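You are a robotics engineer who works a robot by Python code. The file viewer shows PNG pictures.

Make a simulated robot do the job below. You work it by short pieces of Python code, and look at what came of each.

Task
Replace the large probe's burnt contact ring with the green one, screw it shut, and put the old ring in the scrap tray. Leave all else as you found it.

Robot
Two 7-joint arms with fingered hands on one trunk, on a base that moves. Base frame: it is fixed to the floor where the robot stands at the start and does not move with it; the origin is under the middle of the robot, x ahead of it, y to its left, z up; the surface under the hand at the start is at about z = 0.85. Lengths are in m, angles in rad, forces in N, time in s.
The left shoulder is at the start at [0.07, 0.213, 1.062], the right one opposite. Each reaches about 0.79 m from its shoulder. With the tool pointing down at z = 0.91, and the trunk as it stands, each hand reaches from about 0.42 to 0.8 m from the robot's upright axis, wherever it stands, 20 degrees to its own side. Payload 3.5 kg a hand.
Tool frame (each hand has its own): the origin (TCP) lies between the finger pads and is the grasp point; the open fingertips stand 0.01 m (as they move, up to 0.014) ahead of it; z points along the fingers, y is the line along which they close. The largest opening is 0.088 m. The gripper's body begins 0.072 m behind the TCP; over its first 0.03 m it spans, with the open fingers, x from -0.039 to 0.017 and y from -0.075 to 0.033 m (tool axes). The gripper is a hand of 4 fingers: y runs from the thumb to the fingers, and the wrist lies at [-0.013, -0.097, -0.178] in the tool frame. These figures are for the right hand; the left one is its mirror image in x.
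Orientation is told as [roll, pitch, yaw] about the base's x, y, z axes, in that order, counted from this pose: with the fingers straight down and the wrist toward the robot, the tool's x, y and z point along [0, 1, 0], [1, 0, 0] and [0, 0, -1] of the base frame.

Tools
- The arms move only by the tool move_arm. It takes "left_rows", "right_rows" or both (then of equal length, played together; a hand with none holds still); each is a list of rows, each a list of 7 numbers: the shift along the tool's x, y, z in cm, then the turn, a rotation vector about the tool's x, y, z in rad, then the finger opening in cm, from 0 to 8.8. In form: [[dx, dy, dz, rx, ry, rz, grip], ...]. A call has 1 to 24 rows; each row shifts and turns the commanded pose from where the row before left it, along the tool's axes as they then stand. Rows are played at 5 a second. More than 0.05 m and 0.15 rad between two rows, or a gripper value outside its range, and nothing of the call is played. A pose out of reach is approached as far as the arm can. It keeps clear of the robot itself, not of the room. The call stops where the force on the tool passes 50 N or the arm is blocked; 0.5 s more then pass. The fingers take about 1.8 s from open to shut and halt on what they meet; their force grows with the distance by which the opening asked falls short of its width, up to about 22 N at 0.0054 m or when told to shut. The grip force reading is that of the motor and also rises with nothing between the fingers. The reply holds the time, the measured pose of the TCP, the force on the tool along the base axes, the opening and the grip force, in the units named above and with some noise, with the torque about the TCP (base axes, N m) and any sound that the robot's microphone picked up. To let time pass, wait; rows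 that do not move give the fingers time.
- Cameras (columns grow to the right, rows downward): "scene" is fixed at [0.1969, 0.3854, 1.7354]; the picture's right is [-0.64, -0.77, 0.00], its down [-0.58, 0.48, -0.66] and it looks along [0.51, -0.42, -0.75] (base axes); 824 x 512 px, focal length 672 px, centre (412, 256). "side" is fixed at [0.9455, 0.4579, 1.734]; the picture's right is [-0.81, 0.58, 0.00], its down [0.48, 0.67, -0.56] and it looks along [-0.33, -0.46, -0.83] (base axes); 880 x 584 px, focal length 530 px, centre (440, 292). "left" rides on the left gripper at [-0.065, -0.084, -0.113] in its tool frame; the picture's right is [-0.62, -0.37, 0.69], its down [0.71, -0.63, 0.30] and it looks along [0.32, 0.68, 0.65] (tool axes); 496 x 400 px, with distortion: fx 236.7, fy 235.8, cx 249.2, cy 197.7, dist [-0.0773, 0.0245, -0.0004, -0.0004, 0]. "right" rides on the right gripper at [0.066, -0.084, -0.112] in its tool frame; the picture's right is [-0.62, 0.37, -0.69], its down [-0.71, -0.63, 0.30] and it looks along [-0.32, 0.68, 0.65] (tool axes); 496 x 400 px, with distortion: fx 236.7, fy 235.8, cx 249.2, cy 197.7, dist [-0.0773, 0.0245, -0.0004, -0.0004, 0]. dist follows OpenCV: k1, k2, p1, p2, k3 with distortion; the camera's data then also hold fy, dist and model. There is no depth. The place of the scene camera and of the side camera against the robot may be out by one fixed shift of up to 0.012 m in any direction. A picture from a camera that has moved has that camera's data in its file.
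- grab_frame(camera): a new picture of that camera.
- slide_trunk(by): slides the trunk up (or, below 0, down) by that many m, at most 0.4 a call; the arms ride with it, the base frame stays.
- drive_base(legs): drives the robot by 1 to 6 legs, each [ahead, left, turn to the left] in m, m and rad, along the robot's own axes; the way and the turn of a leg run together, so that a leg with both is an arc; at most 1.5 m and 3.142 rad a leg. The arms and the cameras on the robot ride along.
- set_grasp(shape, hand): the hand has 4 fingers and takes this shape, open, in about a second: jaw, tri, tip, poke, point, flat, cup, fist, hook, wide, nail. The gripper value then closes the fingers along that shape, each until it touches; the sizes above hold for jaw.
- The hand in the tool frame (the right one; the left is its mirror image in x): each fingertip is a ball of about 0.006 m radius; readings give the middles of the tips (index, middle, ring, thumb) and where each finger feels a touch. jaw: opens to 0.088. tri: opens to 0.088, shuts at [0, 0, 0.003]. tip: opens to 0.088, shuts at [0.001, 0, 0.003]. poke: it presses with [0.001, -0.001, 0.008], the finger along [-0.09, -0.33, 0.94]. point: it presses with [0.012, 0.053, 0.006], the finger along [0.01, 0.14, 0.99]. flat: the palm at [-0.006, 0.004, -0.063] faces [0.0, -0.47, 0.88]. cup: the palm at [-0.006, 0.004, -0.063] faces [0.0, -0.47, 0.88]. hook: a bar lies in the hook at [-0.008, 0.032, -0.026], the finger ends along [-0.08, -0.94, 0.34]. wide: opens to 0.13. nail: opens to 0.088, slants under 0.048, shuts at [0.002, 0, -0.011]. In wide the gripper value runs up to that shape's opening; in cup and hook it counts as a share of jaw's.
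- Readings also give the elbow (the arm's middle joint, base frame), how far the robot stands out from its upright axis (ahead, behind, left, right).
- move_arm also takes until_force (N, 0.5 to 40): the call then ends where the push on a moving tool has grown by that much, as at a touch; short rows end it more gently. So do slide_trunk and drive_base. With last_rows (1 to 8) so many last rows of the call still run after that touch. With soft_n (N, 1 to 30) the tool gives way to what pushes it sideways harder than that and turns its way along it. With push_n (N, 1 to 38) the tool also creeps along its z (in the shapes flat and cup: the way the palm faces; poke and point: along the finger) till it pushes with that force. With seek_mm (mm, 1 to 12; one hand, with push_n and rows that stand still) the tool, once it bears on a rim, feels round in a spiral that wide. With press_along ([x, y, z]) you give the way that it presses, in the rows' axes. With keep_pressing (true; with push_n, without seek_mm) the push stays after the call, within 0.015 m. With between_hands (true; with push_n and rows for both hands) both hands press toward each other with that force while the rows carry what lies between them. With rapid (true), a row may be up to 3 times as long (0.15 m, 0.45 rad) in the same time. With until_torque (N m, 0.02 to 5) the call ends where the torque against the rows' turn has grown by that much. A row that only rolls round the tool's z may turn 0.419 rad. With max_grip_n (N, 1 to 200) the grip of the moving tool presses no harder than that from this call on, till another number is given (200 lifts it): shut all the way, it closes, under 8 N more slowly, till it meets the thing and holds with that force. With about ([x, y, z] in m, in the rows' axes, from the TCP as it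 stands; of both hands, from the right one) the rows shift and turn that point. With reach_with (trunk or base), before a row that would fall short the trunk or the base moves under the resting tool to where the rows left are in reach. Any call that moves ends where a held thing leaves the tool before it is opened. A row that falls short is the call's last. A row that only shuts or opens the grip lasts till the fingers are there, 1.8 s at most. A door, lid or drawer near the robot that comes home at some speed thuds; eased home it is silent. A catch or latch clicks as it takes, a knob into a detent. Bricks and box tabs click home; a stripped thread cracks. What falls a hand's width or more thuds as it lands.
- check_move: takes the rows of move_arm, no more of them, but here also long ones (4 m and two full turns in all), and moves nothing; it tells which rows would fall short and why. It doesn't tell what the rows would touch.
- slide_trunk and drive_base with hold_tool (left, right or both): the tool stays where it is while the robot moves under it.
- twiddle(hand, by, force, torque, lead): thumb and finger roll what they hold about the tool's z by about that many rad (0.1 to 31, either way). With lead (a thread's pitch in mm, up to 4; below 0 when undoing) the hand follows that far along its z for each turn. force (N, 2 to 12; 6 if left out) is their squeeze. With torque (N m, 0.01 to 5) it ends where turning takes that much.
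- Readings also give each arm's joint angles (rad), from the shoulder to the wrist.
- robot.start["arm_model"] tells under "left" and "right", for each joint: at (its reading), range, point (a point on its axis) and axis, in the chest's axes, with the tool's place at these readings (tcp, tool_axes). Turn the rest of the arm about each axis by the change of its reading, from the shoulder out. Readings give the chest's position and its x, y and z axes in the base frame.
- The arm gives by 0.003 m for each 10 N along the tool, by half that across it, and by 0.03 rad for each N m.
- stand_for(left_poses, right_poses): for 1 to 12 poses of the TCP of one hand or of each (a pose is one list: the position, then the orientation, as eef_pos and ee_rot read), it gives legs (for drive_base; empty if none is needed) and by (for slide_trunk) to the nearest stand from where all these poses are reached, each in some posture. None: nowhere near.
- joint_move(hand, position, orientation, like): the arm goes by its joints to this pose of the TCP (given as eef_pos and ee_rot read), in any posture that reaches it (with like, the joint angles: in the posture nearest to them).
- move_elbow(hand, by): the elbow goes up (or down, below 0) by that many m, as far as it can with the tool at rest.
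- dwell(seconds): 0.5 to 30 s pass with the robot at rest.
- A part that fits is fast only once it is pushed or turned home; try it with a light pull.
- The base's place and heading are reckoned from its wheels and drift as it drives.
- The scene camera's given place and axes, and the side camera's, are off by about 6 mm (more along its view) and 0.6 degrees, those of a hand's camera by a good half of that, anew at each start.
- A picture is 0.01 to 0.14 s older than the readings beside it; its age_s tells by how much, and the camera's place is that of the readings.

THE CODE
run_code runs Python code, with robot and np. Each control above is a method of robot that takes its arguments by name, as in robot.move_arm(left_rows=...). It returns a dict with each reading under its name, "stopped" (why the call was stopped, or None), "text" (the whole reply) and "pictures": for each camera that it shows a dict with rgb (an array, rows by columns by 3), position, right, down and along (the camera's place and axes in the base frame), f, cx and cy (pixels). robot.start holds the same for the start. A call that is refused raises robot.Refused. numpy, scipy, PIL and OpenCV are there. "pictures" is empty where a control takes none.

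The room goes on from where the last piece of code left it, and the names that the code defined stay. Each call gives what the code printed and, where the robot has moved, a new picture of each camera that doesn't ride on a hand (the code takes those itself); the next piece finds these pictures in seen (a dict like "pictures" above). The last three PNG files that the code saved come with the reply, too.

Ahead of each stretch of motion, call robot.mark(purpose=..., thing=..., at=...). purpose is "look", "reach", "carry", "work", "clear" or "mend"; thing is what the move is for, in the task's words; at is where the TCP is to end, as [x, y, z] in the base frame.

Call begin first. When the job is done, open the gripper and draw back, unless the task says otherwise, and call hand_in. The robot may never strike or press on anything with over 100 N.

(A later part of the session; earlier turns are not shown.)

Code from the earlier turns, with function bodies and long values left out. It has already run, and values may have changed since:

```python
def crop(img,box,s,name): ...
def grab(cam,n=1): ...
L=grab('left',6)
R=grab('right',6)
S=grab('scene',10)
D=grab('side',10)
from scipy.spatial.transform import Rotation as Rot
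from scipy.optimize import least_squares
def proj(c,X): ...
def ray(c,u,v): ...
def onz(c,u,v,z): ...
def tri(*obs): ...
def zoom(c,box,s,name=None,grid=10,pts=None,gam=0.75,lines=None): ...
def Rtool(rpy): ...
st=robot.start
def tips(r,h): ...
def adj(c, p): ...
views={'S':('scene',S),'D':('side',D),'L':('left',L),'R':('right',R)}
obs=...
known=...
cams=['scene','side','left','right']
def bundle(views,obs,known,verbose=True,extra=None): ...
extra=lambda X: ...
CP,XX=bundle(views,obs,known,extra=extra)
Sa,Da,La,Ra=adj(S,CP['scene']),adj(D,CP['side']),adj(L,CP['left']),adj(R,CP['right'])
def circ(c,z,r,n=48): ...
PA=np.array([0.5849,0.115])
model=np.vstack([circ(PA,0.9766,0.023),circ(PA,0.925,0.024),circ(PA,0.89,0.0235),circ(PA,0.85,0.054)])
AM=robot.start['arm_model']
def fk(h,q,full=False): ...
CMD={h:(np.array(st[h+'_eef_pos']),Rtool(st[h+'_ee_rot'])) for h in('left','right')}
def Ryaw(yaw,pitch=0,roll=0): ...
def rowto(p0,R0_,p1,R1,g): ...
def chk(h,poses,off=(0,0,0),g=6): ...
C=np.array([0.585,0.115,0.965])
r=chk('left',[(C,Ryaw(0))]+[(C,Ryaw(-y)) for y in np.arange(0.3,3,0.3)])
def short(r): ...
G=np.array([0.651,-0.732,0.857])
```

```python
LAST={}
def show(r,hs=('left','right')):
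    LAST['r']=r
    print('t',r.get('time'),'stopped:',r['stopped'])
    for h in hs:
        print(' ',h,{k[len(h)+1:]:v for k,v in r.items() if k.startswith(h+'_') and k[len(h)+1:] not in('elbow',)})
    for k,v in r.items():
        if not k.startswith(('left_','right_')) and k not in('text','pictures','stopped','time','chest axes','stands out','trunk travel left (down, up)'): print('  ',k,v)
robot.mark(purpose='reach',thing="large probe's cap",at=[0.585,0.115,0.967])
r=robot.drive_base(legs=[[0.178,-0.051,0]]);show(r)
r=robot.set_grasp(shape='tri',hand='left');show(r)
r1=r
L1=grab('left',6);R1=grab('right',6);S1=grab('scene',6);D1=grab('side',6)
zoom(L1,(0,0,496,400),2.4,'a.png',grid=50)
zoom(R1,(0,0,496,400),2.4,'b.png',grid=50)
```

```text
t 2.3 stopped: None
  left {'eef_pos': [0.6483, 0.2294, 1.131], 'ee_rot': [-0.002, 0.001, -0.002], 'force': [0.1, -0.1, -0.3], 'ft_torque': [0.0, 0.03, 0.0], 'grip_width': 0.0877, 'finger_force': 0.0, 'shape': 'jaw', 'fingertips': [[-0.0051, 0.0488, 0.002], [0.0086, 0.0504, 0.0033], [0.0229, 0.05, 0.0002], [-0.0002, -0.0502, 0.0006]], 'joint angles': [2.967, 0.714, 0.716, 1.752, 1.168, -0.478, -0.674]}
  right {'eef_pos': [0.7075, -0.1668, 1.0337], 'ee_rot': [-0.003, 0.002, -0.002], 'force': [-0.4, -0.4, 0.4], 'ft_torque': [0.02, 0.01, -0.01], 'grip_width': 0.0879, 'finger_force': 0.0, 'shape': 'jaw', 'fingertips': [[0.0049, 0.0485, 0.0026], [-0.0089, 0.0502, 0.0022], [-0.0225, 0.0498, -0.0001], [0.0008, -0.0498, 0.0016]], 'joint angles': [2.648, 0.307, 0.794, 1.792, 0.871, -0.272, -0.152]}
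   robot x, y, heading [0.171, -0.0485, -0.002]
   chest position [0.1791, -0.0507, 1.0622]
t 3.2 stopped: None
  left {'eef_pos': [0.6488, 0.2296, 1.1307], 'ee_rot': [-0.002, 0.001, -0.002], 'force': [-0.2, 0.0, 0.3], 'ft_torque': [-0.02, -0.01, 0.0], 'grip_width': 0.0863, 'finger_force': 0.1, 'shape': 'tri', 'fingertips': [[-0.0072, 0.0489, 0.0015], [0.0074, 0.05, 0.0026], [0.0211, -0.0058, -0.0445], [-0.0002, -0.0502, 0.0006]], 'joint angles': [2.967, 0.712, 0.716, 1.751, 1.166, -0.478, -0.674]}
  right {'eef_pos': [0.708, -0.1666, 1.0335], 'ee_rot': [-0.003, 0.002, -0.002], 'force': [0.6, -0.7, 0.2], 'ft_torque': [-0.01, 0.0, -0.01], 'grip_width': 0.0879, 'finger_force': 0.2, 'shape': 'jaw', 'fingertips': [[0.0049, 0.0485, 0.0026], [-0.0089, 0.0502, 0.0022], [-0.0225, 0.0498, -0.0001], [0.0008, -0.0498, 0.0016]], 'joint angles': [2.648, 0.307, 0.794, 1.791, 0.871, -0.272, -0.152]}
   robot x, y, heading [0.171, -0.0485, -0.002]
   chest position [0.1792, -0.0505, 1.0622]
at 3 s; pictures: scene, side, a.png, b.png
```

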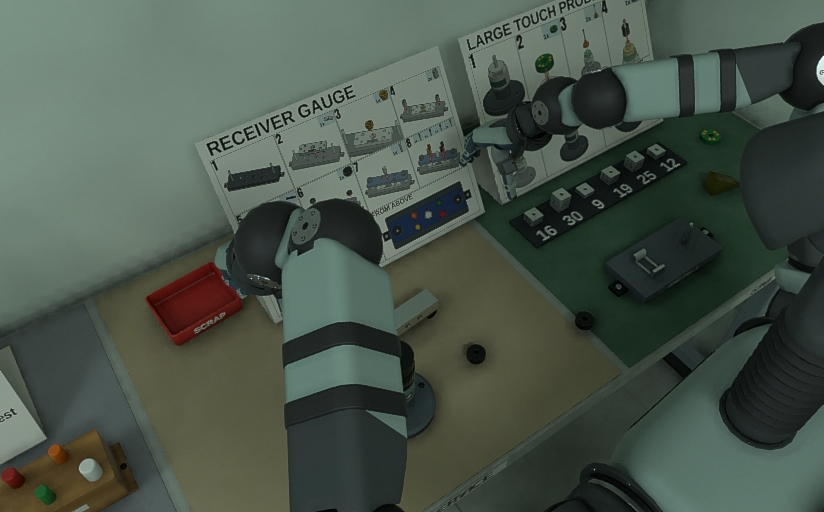

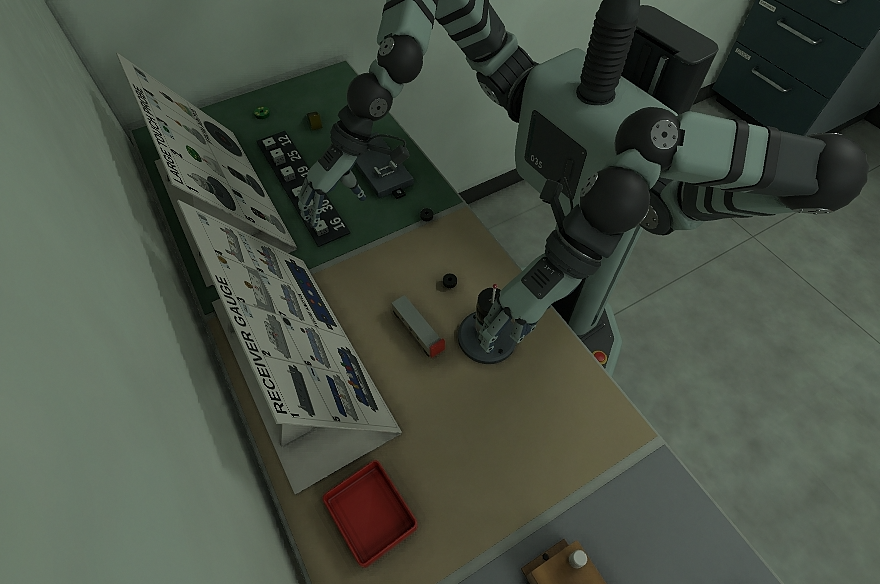

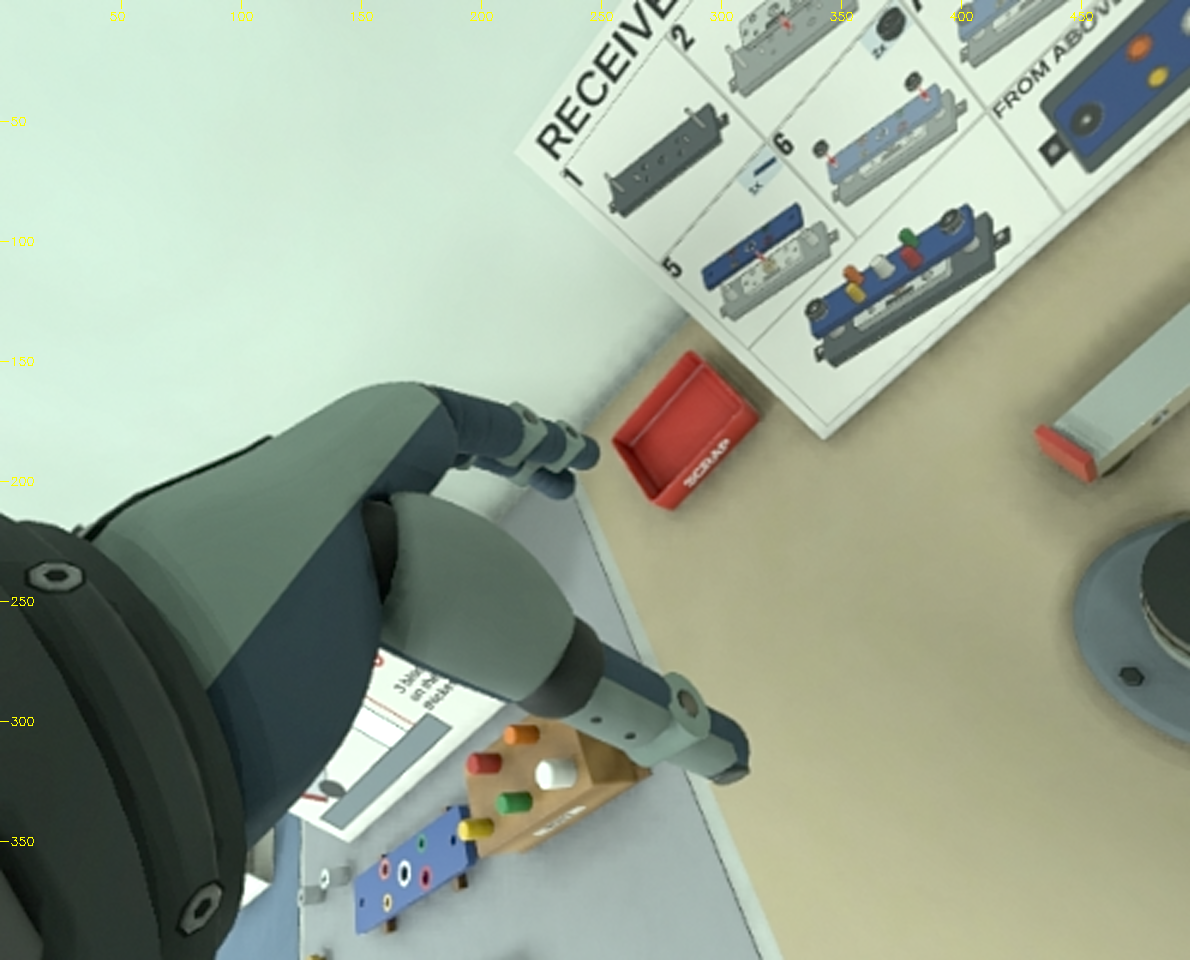

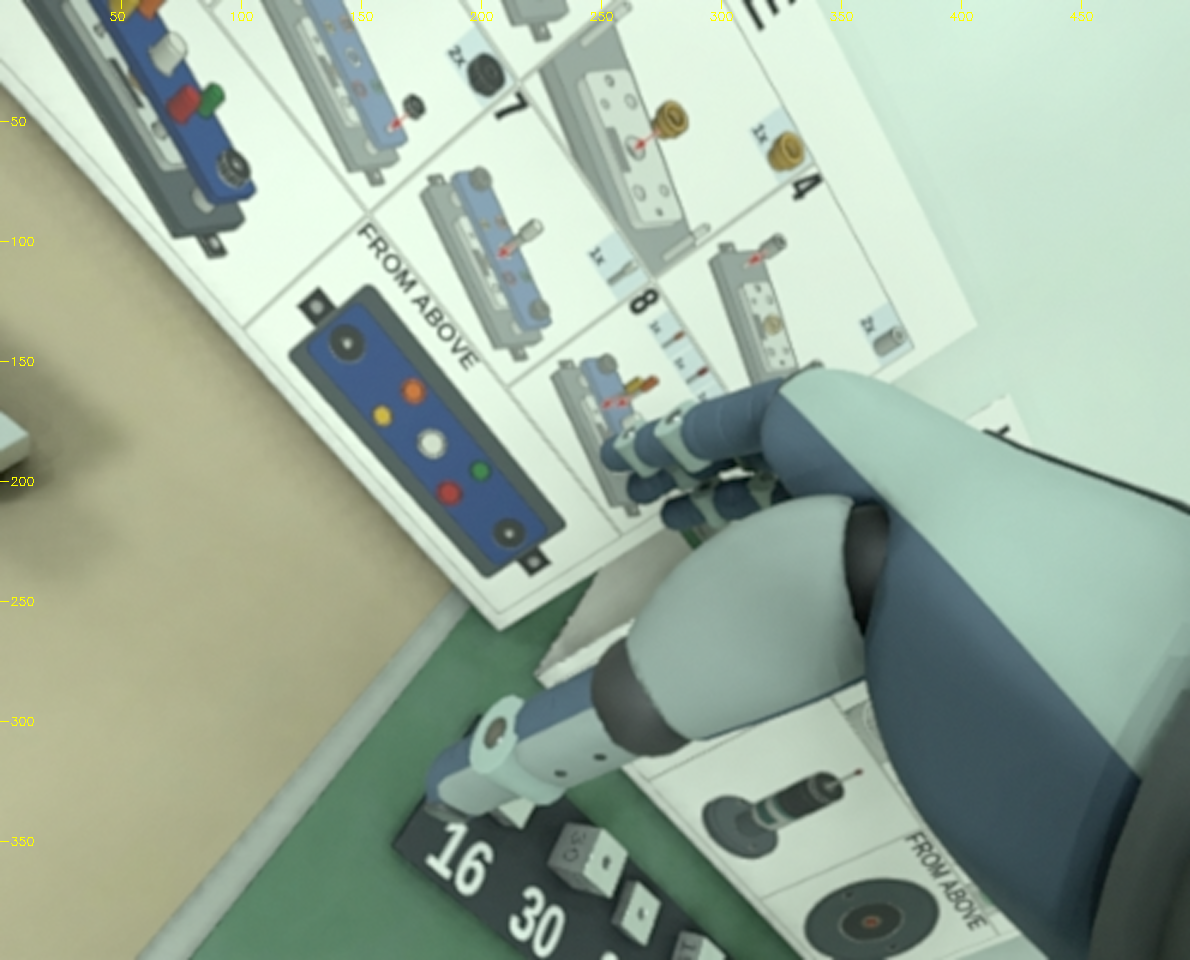

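```python
L1a,R1a=adj(L1,CP['left']),adj(R1,CP['right'])
allp=np.array(list(XX.values()))
zoom(L1a,(250,130,496,310),4.5,'a.png',grid=20,pts=proj(L1a,np.vstack([allp,circ(PA,0.9766,0.025)])))
for n in ['bolt2','cardBL','cardc','trayA','trayB','trayC','h2']: print(n,proj(L1a,XX[n]))
for n in ['barA','plateB']: print(n,proj(R1a,XX[n]))
zoom(R1a,(0,160,220,400),4.5,'b.png',grid=20,pts=proj(R1a,allp))
def sync(r,hs=('left','right')):
    for h in hs: CMD[h]=(np.array(r[h+'_eef_pos']),Rtool(r[h+'_ee_rot']))
sync(r1)
print(short(chk('left',[(C+[0,0,0.085],Ryaw(-2.1)),(C,Ryaw(-2.1))]+[(C,Ryaw(y)) for y in np.arange(-1.7,1.6,0.4)])))
```

```text
bolt2 [467.3897 276.0691]
cardBL [342.3176 173.9686]
cardc [309.6508 142.2615]
trayA [285.7922 144.005 ]
trayB [254.11   181.4874]
trayC [270.9618 206.3827]
h2 [496.3973 154.5173]
barA [ 17.1864 177.7023]
plateB [162.5769 349.3377]
Traceback (most recent call last):
  File "code14", line 7, in <module>
    zoom(R1a,(0,160,220,400),4.5,'b.png',grid=20,pts=proj(R1a,allp))
    ~~~~^^^^^^^^^^^^^^^^^^^^^^^^^^^^^^^^^^^^^^^^^^^^^^^^^^^^^^^^^^^^
  File "code3", line 44, in zoom
    cv2.circle(a,T(u,v),1,(255,0,255),-1)
    ~~~~~~~~~~^^^^^^^^^^^^^^^^^^^^^^^^^^^
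cv2.error: OpenCV(4.12.0) :-1: error: (-5:Bad argument) in function 'circle'
> Overload resolution failed:
>  - Can't parse 'center'. Sequence item with index 0 has a wrong type
>  - Can't parse 'center'. Sequence item with index 0 has a wrong type
at 3 s; pictures: a.png
```

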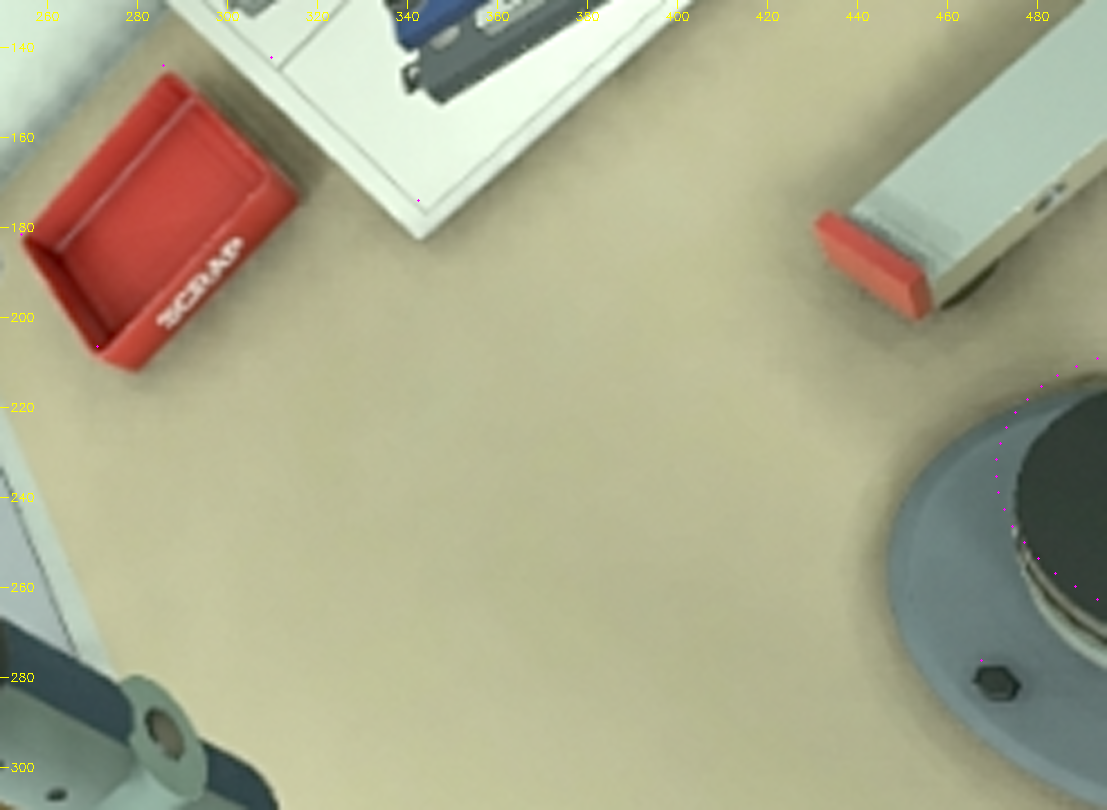

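```python
_zoom=zoom
def zoom(c,box,s,name=None,grid=10,pts=None,gam=0.75):
    if pts is not None:
        pts=np.atleast_2d(pts);pts=pts[np.all(np.abs(pts)<2000,axis=1)]
        if len(pts)==0: pts=None
    return _zoom(c,box,s,name,grid,pts,gam)
def sync(r,hs=('left','right')):
    for h in hs: CMD[h]=(np.array(r[h+'_eef_pos']),Rtool(r[h+'_ee_rot']))
sync(r1)
o1=[(L1a,'bolt2',(470.7,281.3)),(L1a,'cardBL',(344.7,176.7)),(L1a,'cardc',(312,144.3)),(L1a,'trayA',(286.8,146)),(L1a,'trayB',(254.6,182.3)),(L1a,'trayC',(271.7,207.3)),(R1a,'barA',(12,183)),(R1a,'plateB',(162.7,351.7))]
def W(X,d):
    X=np.array(X,float);c,s=np.cos(d[2]),np.sin(d[2]);q=X[...,:2]-PA
    return np.concatenate([np.stack([c*q[...,0]-s*q[...,1],s*q[...,0]+c*q[...,1]],-1)+PA+d[:2],X[...,2:]],-1)
f=lambda d:np.concatenate([proj(c,W(XX[n],d))-uv for c,n,uv in o1])
sol=least_squares(f,np.zeros(3),loss='soft_l1');DR=sol.x;print(DR,f(DR).reshape(-1,2))
zoom(R1a,(0,160,220,400),4.5,'b.png',grid=20,pts=proj(R1a,W(allp,DR)))
C=np.r_[PA+DR[:2],0.967]
print(short(chk('left',[(C+[0,0,0.085],Ryaw(-2.1)),(C,Ryaw(-2.1))]+[(C,Ryaw(y)) for y in np.arange(-1.7,1.6,0.4)])))
```

```text
[-0.0052 -0.001   0.0056] [[ 1.9365 -1.8227]
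 [-0.6105 -0.9103]
 [-0.8442 -0.303 ]
 [-0.1548 -0.4066]
 [ 0.2172  1.0758]
 [ 0.3453  1.234 ]
 [ 0.2123 -1.9992]
 [-1.4662  0.8133]]
every row is in reach
at 3 s; pictures: scene, side, b.png
```

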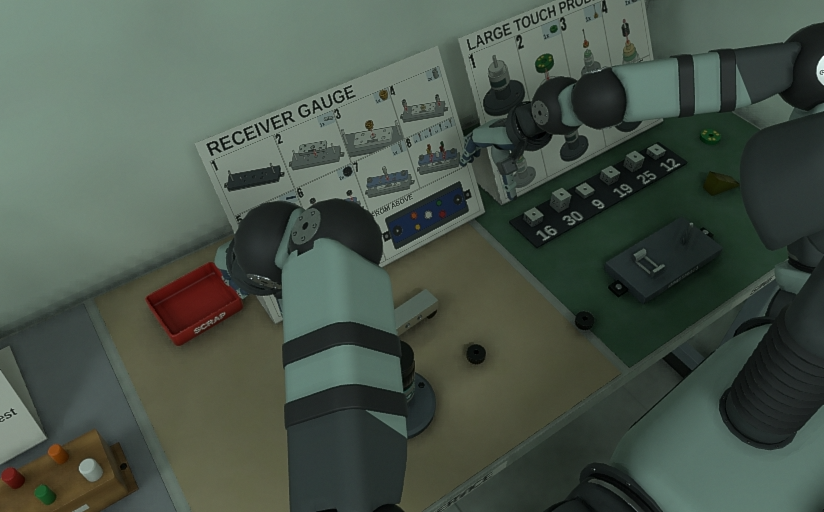

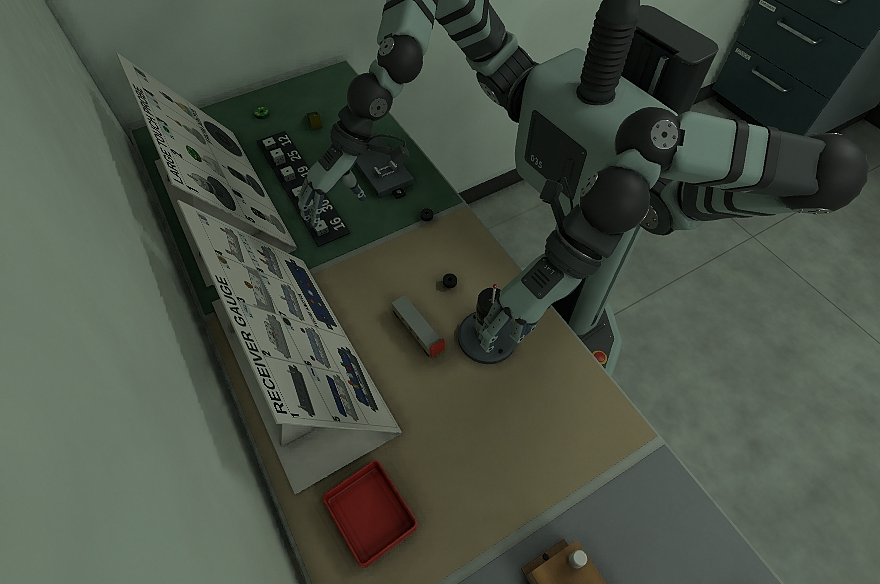

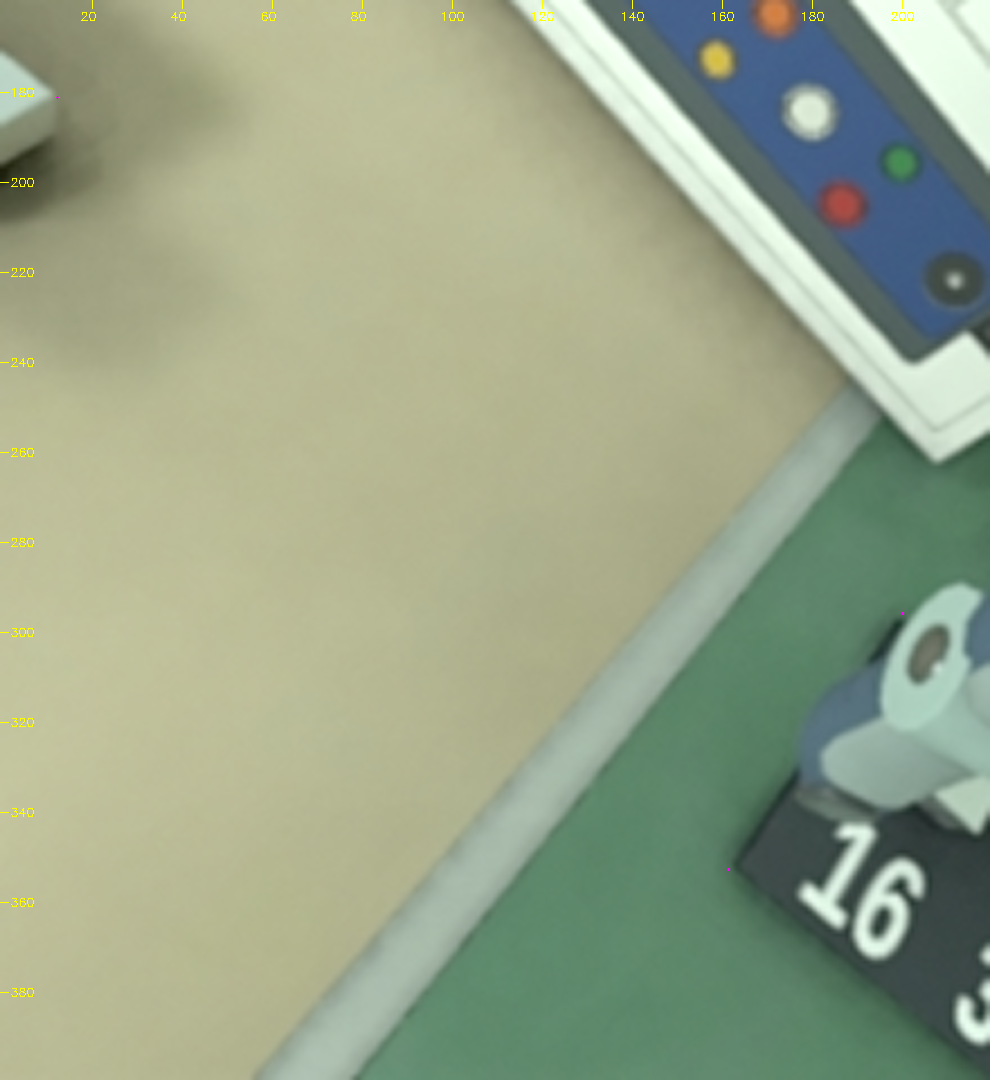

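```python
from scipy.spatial.transform import Slerp
from scipy.ndimage import gaussian_filter1d
GRIP={'left':8.63,'right':8.79}
def plan(h,wps,vmax=0.04,wmax=0.135,blend=0.02,nmin=2):
    """wps: list of (pos,R,grip). Returns smooth list of (pos,R,grip)."""
    p0,R0_=CMD[h]
    Ps=np.array([p0]+[np.array(w[0],float) for w in wps]);Rs=[R0_]+[w[1] for w in wps];Gs=np.array([GRIP[h]]+[w[2] for w in wps],float)
    ang=np.array([Rot.from_matrix(Rs[i].T@Rs[i+1]).magnitude() for i in range(len(wps))])
    dur=np.maximum(np.maximum(np.linalg.norm(np.diff(Ps,axis=0),axis=1)/vmax,ang/wmax),1e-3)
    T=np.r_[0,np.cumsum(dur)];N=600;t=np.linspace(0,T[-1],N)
    Pd=np.stack([np.interp(t,T,Ps[:,k]) for k in range(3)],1)
    if blend and len(wps)>1:
        sg=max(blend/vmax*0.5/T[-1]*N,0.5);pad=min(N-1,int(4*sg)+1)
        E=np.vstack([2*Pd[0]-Pd[pad:0:-1],Pd,2*Pd[-1]-Pd[-2:-pad-2:-1]])
        Pd=gaussian_filter1d(E,sg,axis=0)[pad:-pad];Pd[0]=Ps[0];Pd[-1]=Ps[-1]
    sl=Slerp(T,Rot.from_matrix(np.array(Rs)))
    n=max(nmin,int(np.ceil(T[-1]+1.5)))
    v=np.minimum(1,np.minimum(np.arange(1,n+1),np.arange(n,0,-1))/2.0*0.85+0.05);s=np.cumsum(v)/v.sum()*T[-1]
    s[-1]=T[-1]
    return [(np.array([np.interp(x,t,Pd[:,k]) for k in range(3)]),sl(min(x,T[-1])).as_matrix(),float(np.interp(x,T,Gs))) for x in s]
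def torows(h,poses):
    p,Rm=CMD[h];rows=[]
    for q,Rq,g in poses:
        rows.append([round(float(x),5) for x in rowto(p,Rm,q,Rq,g)]);p,Rm=q,Rq
    return rows
def play(h,poses,quiet=False,**kw):
    for i in range(0,len(poses),24):
        part=poses[i:i+24]
        r=robot.move_arm(**{h+'_rows':torows(h,part)},**kw)
        if r['stopped'] or kw.get('push_n') or kw.get('soft_n'):
            sync(r,(h,))
        else: CMD[h]=(np.array(part[-1][0]),part[-1][1])
        GRIP[h]=part[-1][2]
        if r['stopped']: break
    LAST['r']=r
    if not quiet:
        show(r,(h,)); print('  cmd',CMD[h][0],'err',np.array(r[h+'_eef_pos'])-CMD[h][0])
    return r
def go(h,wps,vmax=0.04,wmax=0.135,blend=0.02,nmin=2,**kw): return play(h,plan(h,wps,vmax,wmax,blend,nmin),**kw)
Y0=-2.1
ps=plan('left',[(np.r_[C[:2],1.045],Ryaw(Y0),8.0)])
print(len(ps),short(robot.check_move(left_rows=torows('left',ps))))
r=play('left',ps)
L2=grab('left',6);L2a=adj(L2,CP['left']);r2=r
zoom(L2a,(0,0,496,400),2.4,'a.png',grid=50,pts=proj(L2a,np.vstack([circ(C,0.9766,0.025),[[C[0],C[1],1.0182]]])))
```

```text
18 every row is in reach
t 8.0 stopped: None
  left {'eef_pos': [0.5776, 0.1138, 1.0466], 'ee_rot': [0.003, -0.001, -2.102], 'force': [0.1, -0.4, -0.2], 'ft_torque': [-0.01, 0.0, 0.01], 'grip_width': 0.0794, 'finger_force': 0.0, 'shape': 'tri', 'fingertips': [[-0.0081, 0.0454, 0.0029], [0.0064, 0.0459, 0.0034], [0.0203, -0.006, -0.0465], [0.0002, -0.0468, 0.0016]], 'joint angles': [2.592, 0.644, 0.815, 1.689, 0.834, -1.328, -2.318]}
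   left joints allow a turn about the tool's z of [1.745, -3.84]
   robot x, y, heading [0.171, -0.0485, -0.002]
   chest position [0.1796, -0.0507, 1.0624]
  cmd [0.5797 0.114  1.045 ] err [-0.0021 -0.0002  0.0016]
at 8 s; pictures: scene, side, a.png
```

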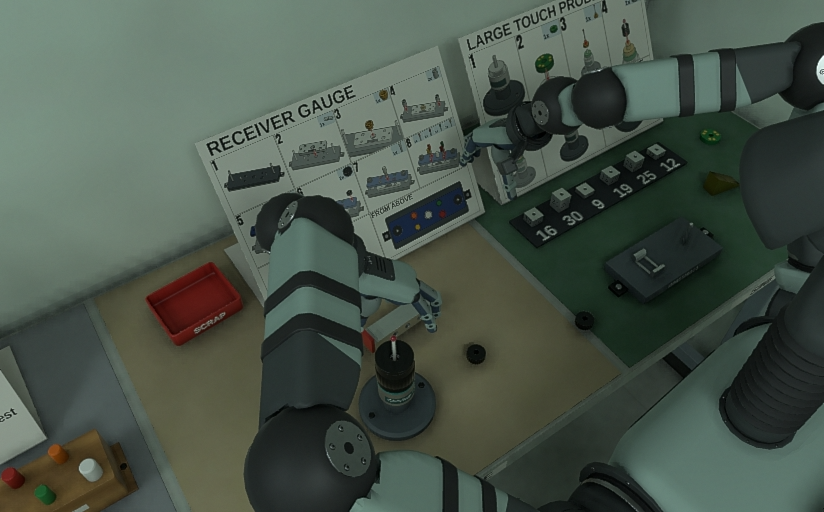

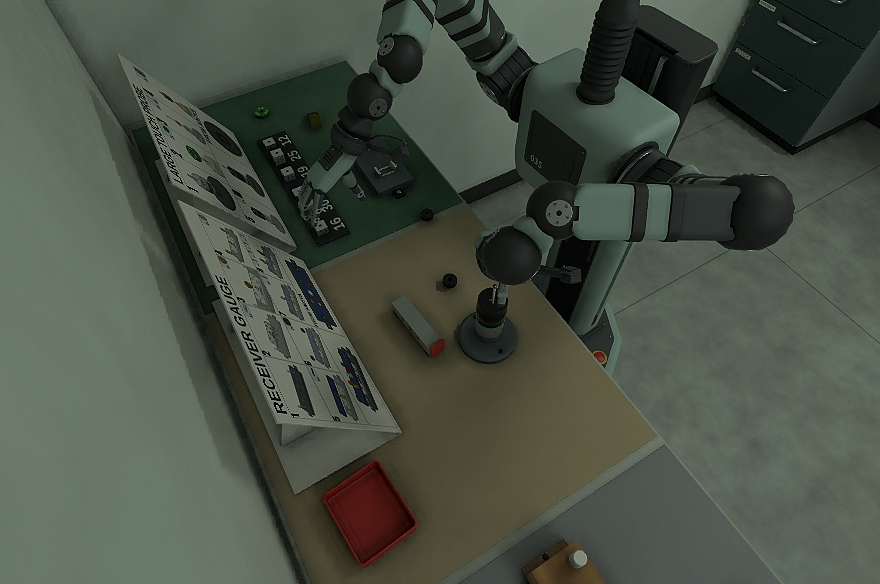

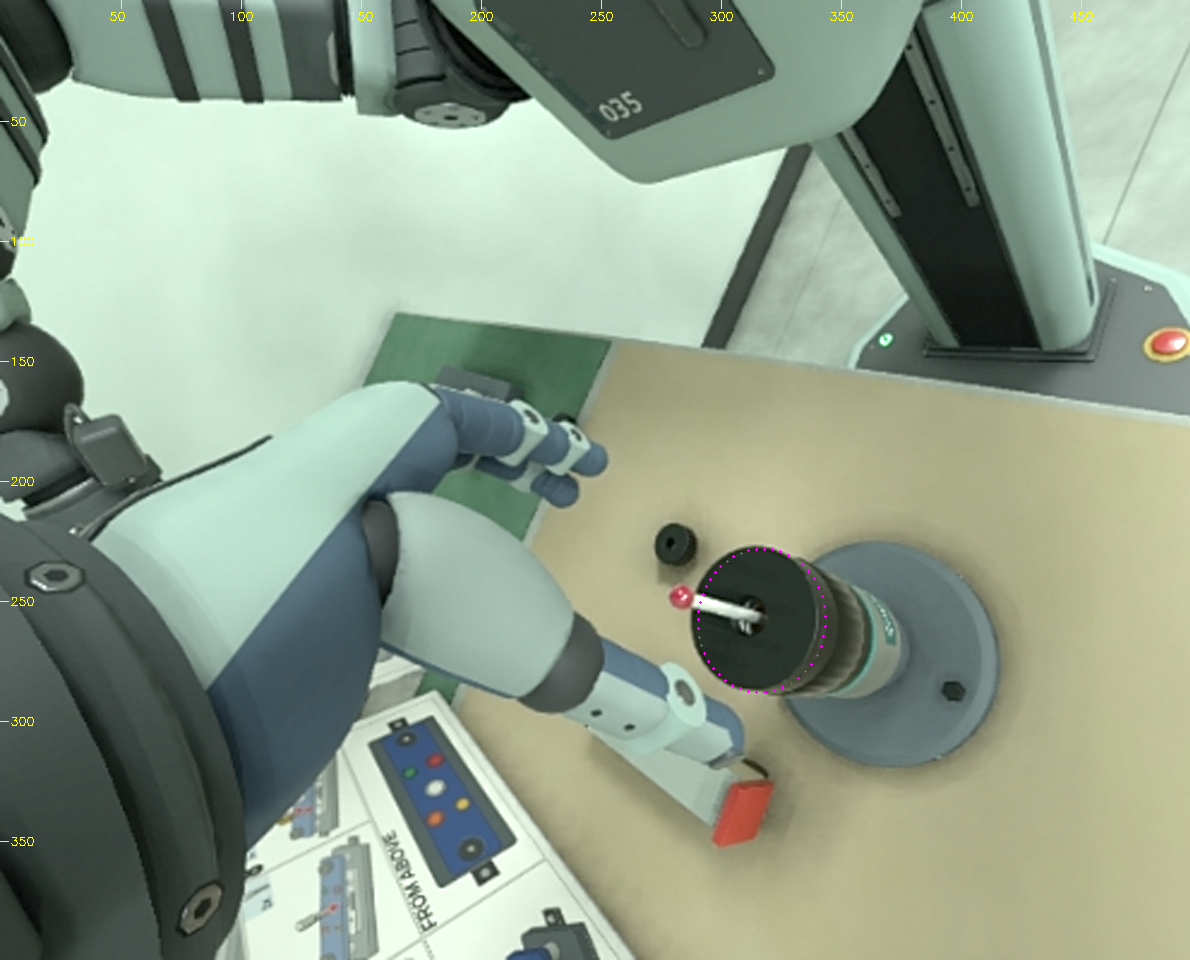

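```python
S2=grab('scene',6);D2=grab('side',6)
zoom(L2a,(265,210,425,360),7,'a.png')
zoom(S2,(345,275,495,450),6,'b.png')
zoom(L2a,(140,280,240,400),8,'c.png')
print(L2['position'],L2['along'])
for i in range(3):
    g=robot.grab_frame(camera='left')['pictures']['left'];print(g['position'],g['along'])
```

```text
[0.5626 0.2194 1.1587] [-0.0647 -0.7544 -0.6531]
[0.5626 0.2194 1.1587] [-0.0647 -0.7544 -0.6531]
[0.5626 0.2194 1.1587] [-0.0647 -0.7544 -0.6531]
[0.5626 0.2194 1.1587] [-0.0647 -0.7544 -0.6531]
at 8 s; pictures: a.png, b.png, c.png
```

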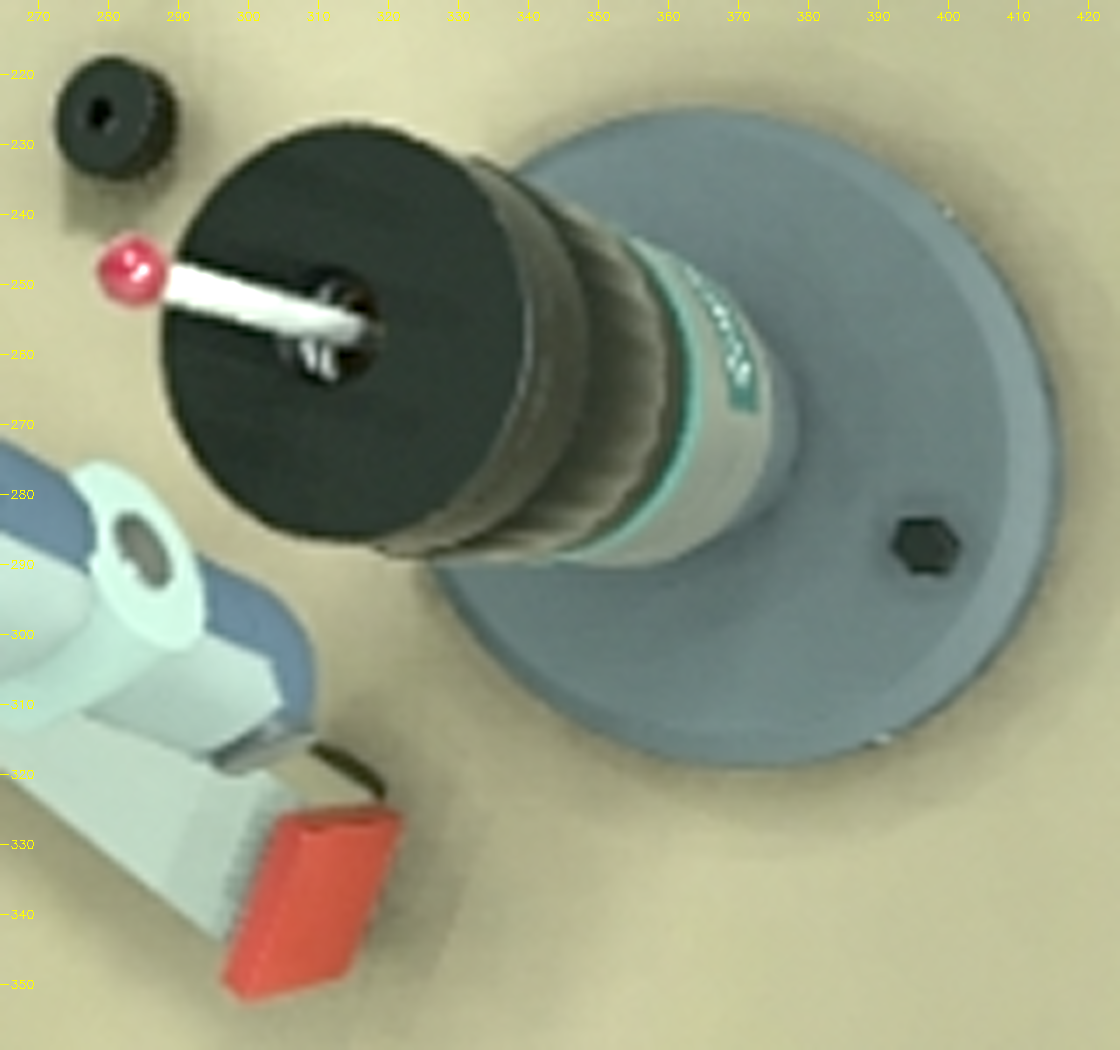

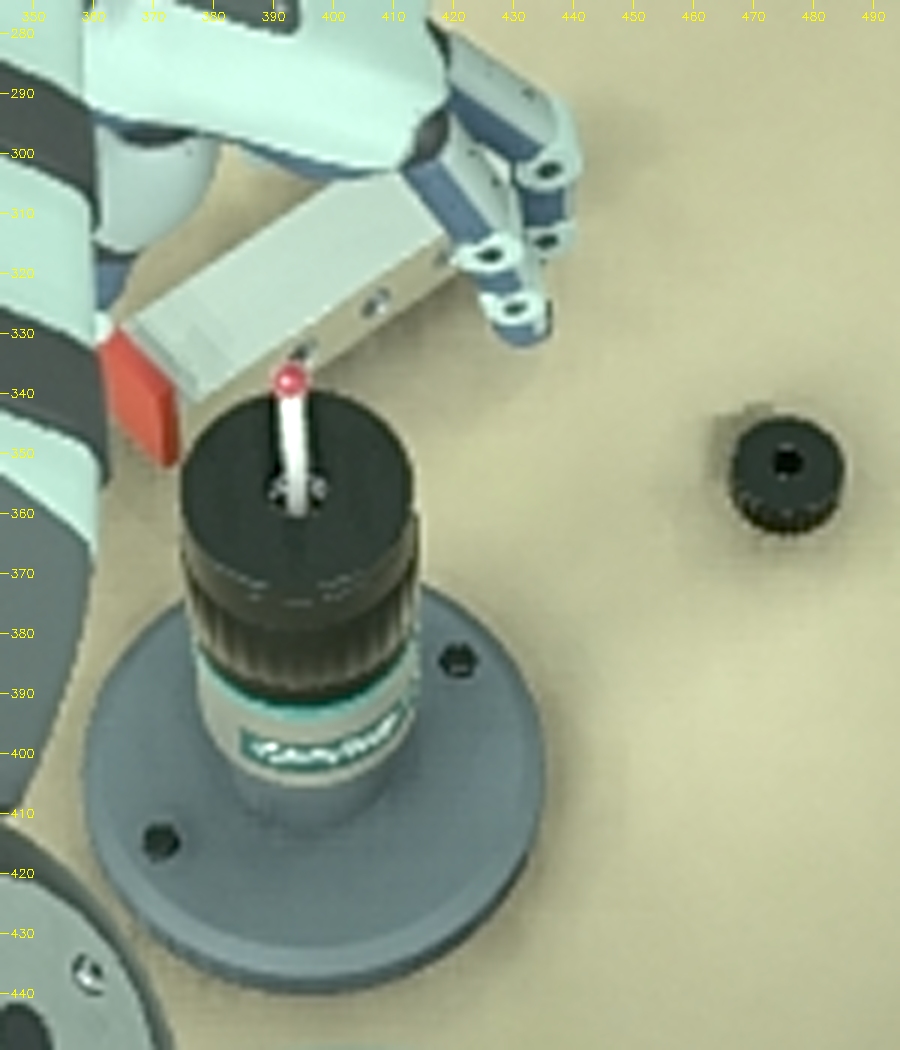

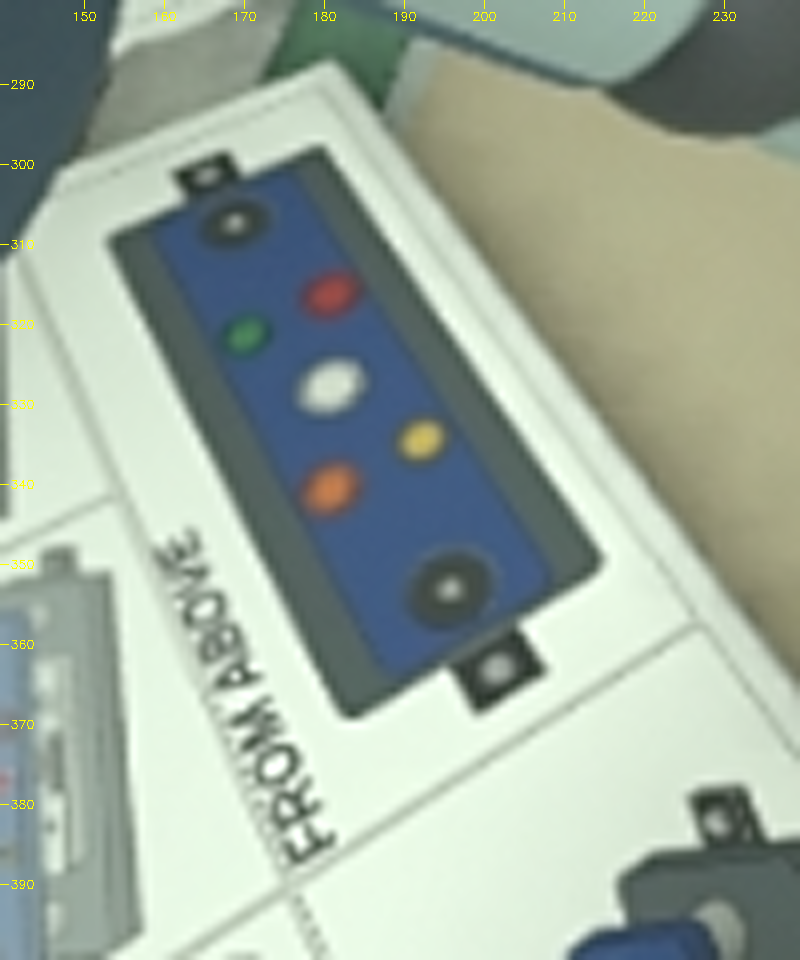

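```python
def cent(c,u,v,rad=3.0,it=4):
    img=c['rgb'];
    for _ in range(it):
        x0,y0=int(round(u))-8,int(round(v))-8
        sub=img[max(y0,0):y0+17,max(x0,0):x0+17];yy,xx=np.mgrid[max(y0,0):max(y0,0)+sub.shape[0],max(x0,0):max(x0,0)+sub.shape[1]]
        d=np.hypot(xx-u,yy-v)
        bg=np.median(sub[(d>rad)&(d<rad+1.5)],axis=0)
        w=np.linalg.norm(sub-bg,axis=2)*(d<=rad); w=np.clip(w-0.3*w.max(),0,None)
        u,v=(w*xx).sum()/w.sum(),(w*yy).sum()/w.sum()
    return (round(u,2),round(v,2))
views.update({'L1':('left',L1),'R1':('right',R1),'L2':('left',L2)})
obs['ball']['L2']=(283.5,248.2);obs['captop']['L2']=(311.7,256.4);obs['bolt2']['L2']=(396.8,287.3);obs['bolt2']['S']=(371.3,414.9);obs['knob1']['L2']=(278.8,225.5)
for n,uv in [('bolt2',(470.7,281.3)),('cardBL',(344.7,176.7)),('cardc',(312,144.3)),('trayA',(286.8,146)),('trayB',(254.6,182.3))]: obs[n]['L1']=uv
obs['barA']['R1']=(11.6,181);obs['plateB']['R1']=(162.7,351.7)
obs['cw']={'R':cent(R,255.4,147.5,5.5),'R1':(179.5,184.3),'L2':(180.8,327.7),'S':cent(S,428,215,4.5)}
obs['cy']={'R':cent(R,242.5,139.2,4),'R1':(158.7,172.7),'L2':(192.1,334.5),'L1':cent(L1,482,31.3,6),'S':cent(S,418,227,3.5)}
obs['co']={'R':cent(R,251.7,131.7,4.5),'R1':(171.7,162.7),'L2':(180.7,340.6),'L1':cent(L1,474.5,19.2,7),'S':cent(S,414,214,4)}
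print(obs['cw'],obs['cy'],obs['co'])
PRE={'L','R'}
known2=known
def bundle2(verbose=True):
    # world = robot's reckoned frame AFTER the drive; views taken before it (L,R and known tips) are moved by the drift
    names=list(obs);hv=[v for v in views if views[v][0] in('left','right')]
    X0=np.array([tri(*[(adj(views[v][1],CP[views[v][0]]),*uv) for v,uv in obs[n].items()])[0] for n in names])
    nv=len(hv)
    def unpack(x): return {c:x[6*i:6*i+6] for i,c in enumerate(cams)},x[24:27],dict(zip(hv,x[27:27+6*nv].reshape(-1,6))),x[27+6*nv:].reshape(-1,3)
    def res(x,show=False):
        cp,dr,pv,X=unpack(x); r=[]
        V={v:adj(c,cp[k]+(pv[v] if v in pv else 0)) for v,(k,c) in views.items()}
        V0={v:adj(c,cp[k]) for v,(k,c) in views.items()}
        for n,Xi in zip(names,X):
            Xp=W(Xi,dr)
            for v,uv in obs[n].items():
                e=proj(V[v],Xp if v in('L','R','S','D') else Xi)-uv; r+=list(e/0.5)
                if show and np.abs(e).max()>0.8: print(n,v,e)
        for v,Xi,uv in known2:
            e=proj(V0[v],Xi)-uv; r+=list(e/1.3)
        for c in cams:
            s=[0.009,0.009,0.018,0.01,0.01,0.01] if c in('scene','side') else [0.003,0.003,0.008,0.006,0.006,0.006]
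            r+=list(cp[c]/s)
        for v in hv: r+=list(pv[v]/([0.0005]*3+[0.0015]*3))
        r+=list(dr/[0.01,0.01,0.01])
        r+=extra(dict(zip(names,X)))
        return np.array(r)
    sol=least_squares(res,np.r_[np.concatenate([CP[c] for c in cams]),np.zeros(3+6*nv),X0.ravel()],loss='soft_l1',x_scale=0.01,max_nfev=25)
    res(sol.x,verbose)
    cp,dr,pv,X=unpack(sol.x)
    cov=np.linalg.inv(sol.jac.T@sol.jac);sd=np.sqrt(np.diag(cov))
    print('sd ball',unpack(sd)[3][0],'sd left',sd[12:18],'sd right',sd[18:24])
    return cp,dr,dict(zip(names,X))
CP,DR2,XX=bundle2()
for k in CP: print(k,CP[k])
print(DR2)
for k in ['ball','captop','bolt1','bolt2','green','trayA','trayB','trayC','knob1','barB']: print(k,XX[k])
```

```text
{'R': (np.float64(255.78), np.float64(147.43)), 'R1': (179.5, 184.3), 'L2': (180.8, 327.7), 'S': (np.float64(427.95), np.float64(214.31))} {'R': (np.float64(242.55), np.float64(139.19)), 'R1': (158.7, 172.7), 'L2': (192.1, 334.5), 'L1': (np.float64(482.0), np.float64(31.69)), 'S': (np.float64(417.28), np.float64(226.6))} {'R': (np.float64(252.18), np.float64(131.97)), 'R1': (171.7, 162.7), 'L2': (180.7, 340.6), 'L1': (np.float64(474.22), np.float64(19.44)), 'S': (np.float64(413.53), np.float64(215.11))}
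cardBL L [ 0.9834 -0.2806]
sd ball [0.0007 0.0008 0.0013] sd left [0.0007 0.0007 0.0008 0.0026 0.0024 0.0024] sd right [0.0007 0.0008 0.0012 0.0037 0.0034 0.0029]
scene [ 0.0001  0.009   0.0155 -0.0105 -0.016  -0.0002]
side [ 0.0059  0.0013  0.0096 -0.0042  0.0013 -0.0046]
left [-0.002   0.001  -0.0026 -0.0024  0.003  -0.0073]
right [ 0.0026 -0.0009  0.0123 -0.0022 -0.0011 -0.006 ]
[0.0043 0.0007 0.0004]
ball [0.5792 0.1137 1.0196]
captop [0.5794 0.1136 0.9783]
bolt1 [0.5758 0.0717 0.8643]
bolt2 [0.5824 0.1557 0.8642]
green [ 0.6469 -0.7282  0.8604]
trayA [0.9664 0.1987 0.876 ]
trayB [0.9649 0.3134 0.8763]
trayC [0.872  0.3123 0.8763]
knob1 [ 0.5654 -0.0251  0.8677]
barB [ 0.6651 -0.0356  0.8841]
at 8 s; pictures: none, as the robot has not moved
```

```python
AX=np.array([0.5793,0.1136])
sync(r2,('left',))
ps=plan('left',[(np.r_[AX,0.968],Ryaw(Y0),6.6)],vmax=0.022)
r=play('left',ps)
L3=grab('left',6);L3a=adj(L3,CP['left']);r3=r
zoom(L3a,(150,130,400,380),4,'a.png',grid=20,pts=proj(L3a,np.vstack([circ(AX,0.978,0.025),[[AX[0],AX[1],1.0196]]])))
```

```text
t 9.6 stopped: None
  left {'eef_pos': [0.5785, 0.1141, 0.9659], 'ee_rot': [-0.009, 0.002, -2.1], 'force': [0.0, 0.0, 0.0], 'ft_torque': [-0.01, -0.02, 0.0], 'grip_width': 0.0654, 'finger_force': 0.1, 'shape': 'tri', 'fingertips': [[-0.0078, 0.0377, 0.0041], [0.0067, 0.0355, 0.0038], [0.021, -0.0069, -0.0471], [0.0003, -0.0347, 0.0025]], 'joint angles': [2.449, 0.705, 0.794, 1.81, 0.737, -1.124, -2.3]}
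   left joints allow a turn about the tool's z of [1.396, -4.712]
   robot x, y, heading [0.171, -0.0485, -0.002]
   chest position [0.1784, -0.0509, 1.0618]
  cmd [0.5793 0.1136 0.968 ] err [-0.0008  0.0005 -0.0021]
at 10 s; pictures: scene, side, a.png
```

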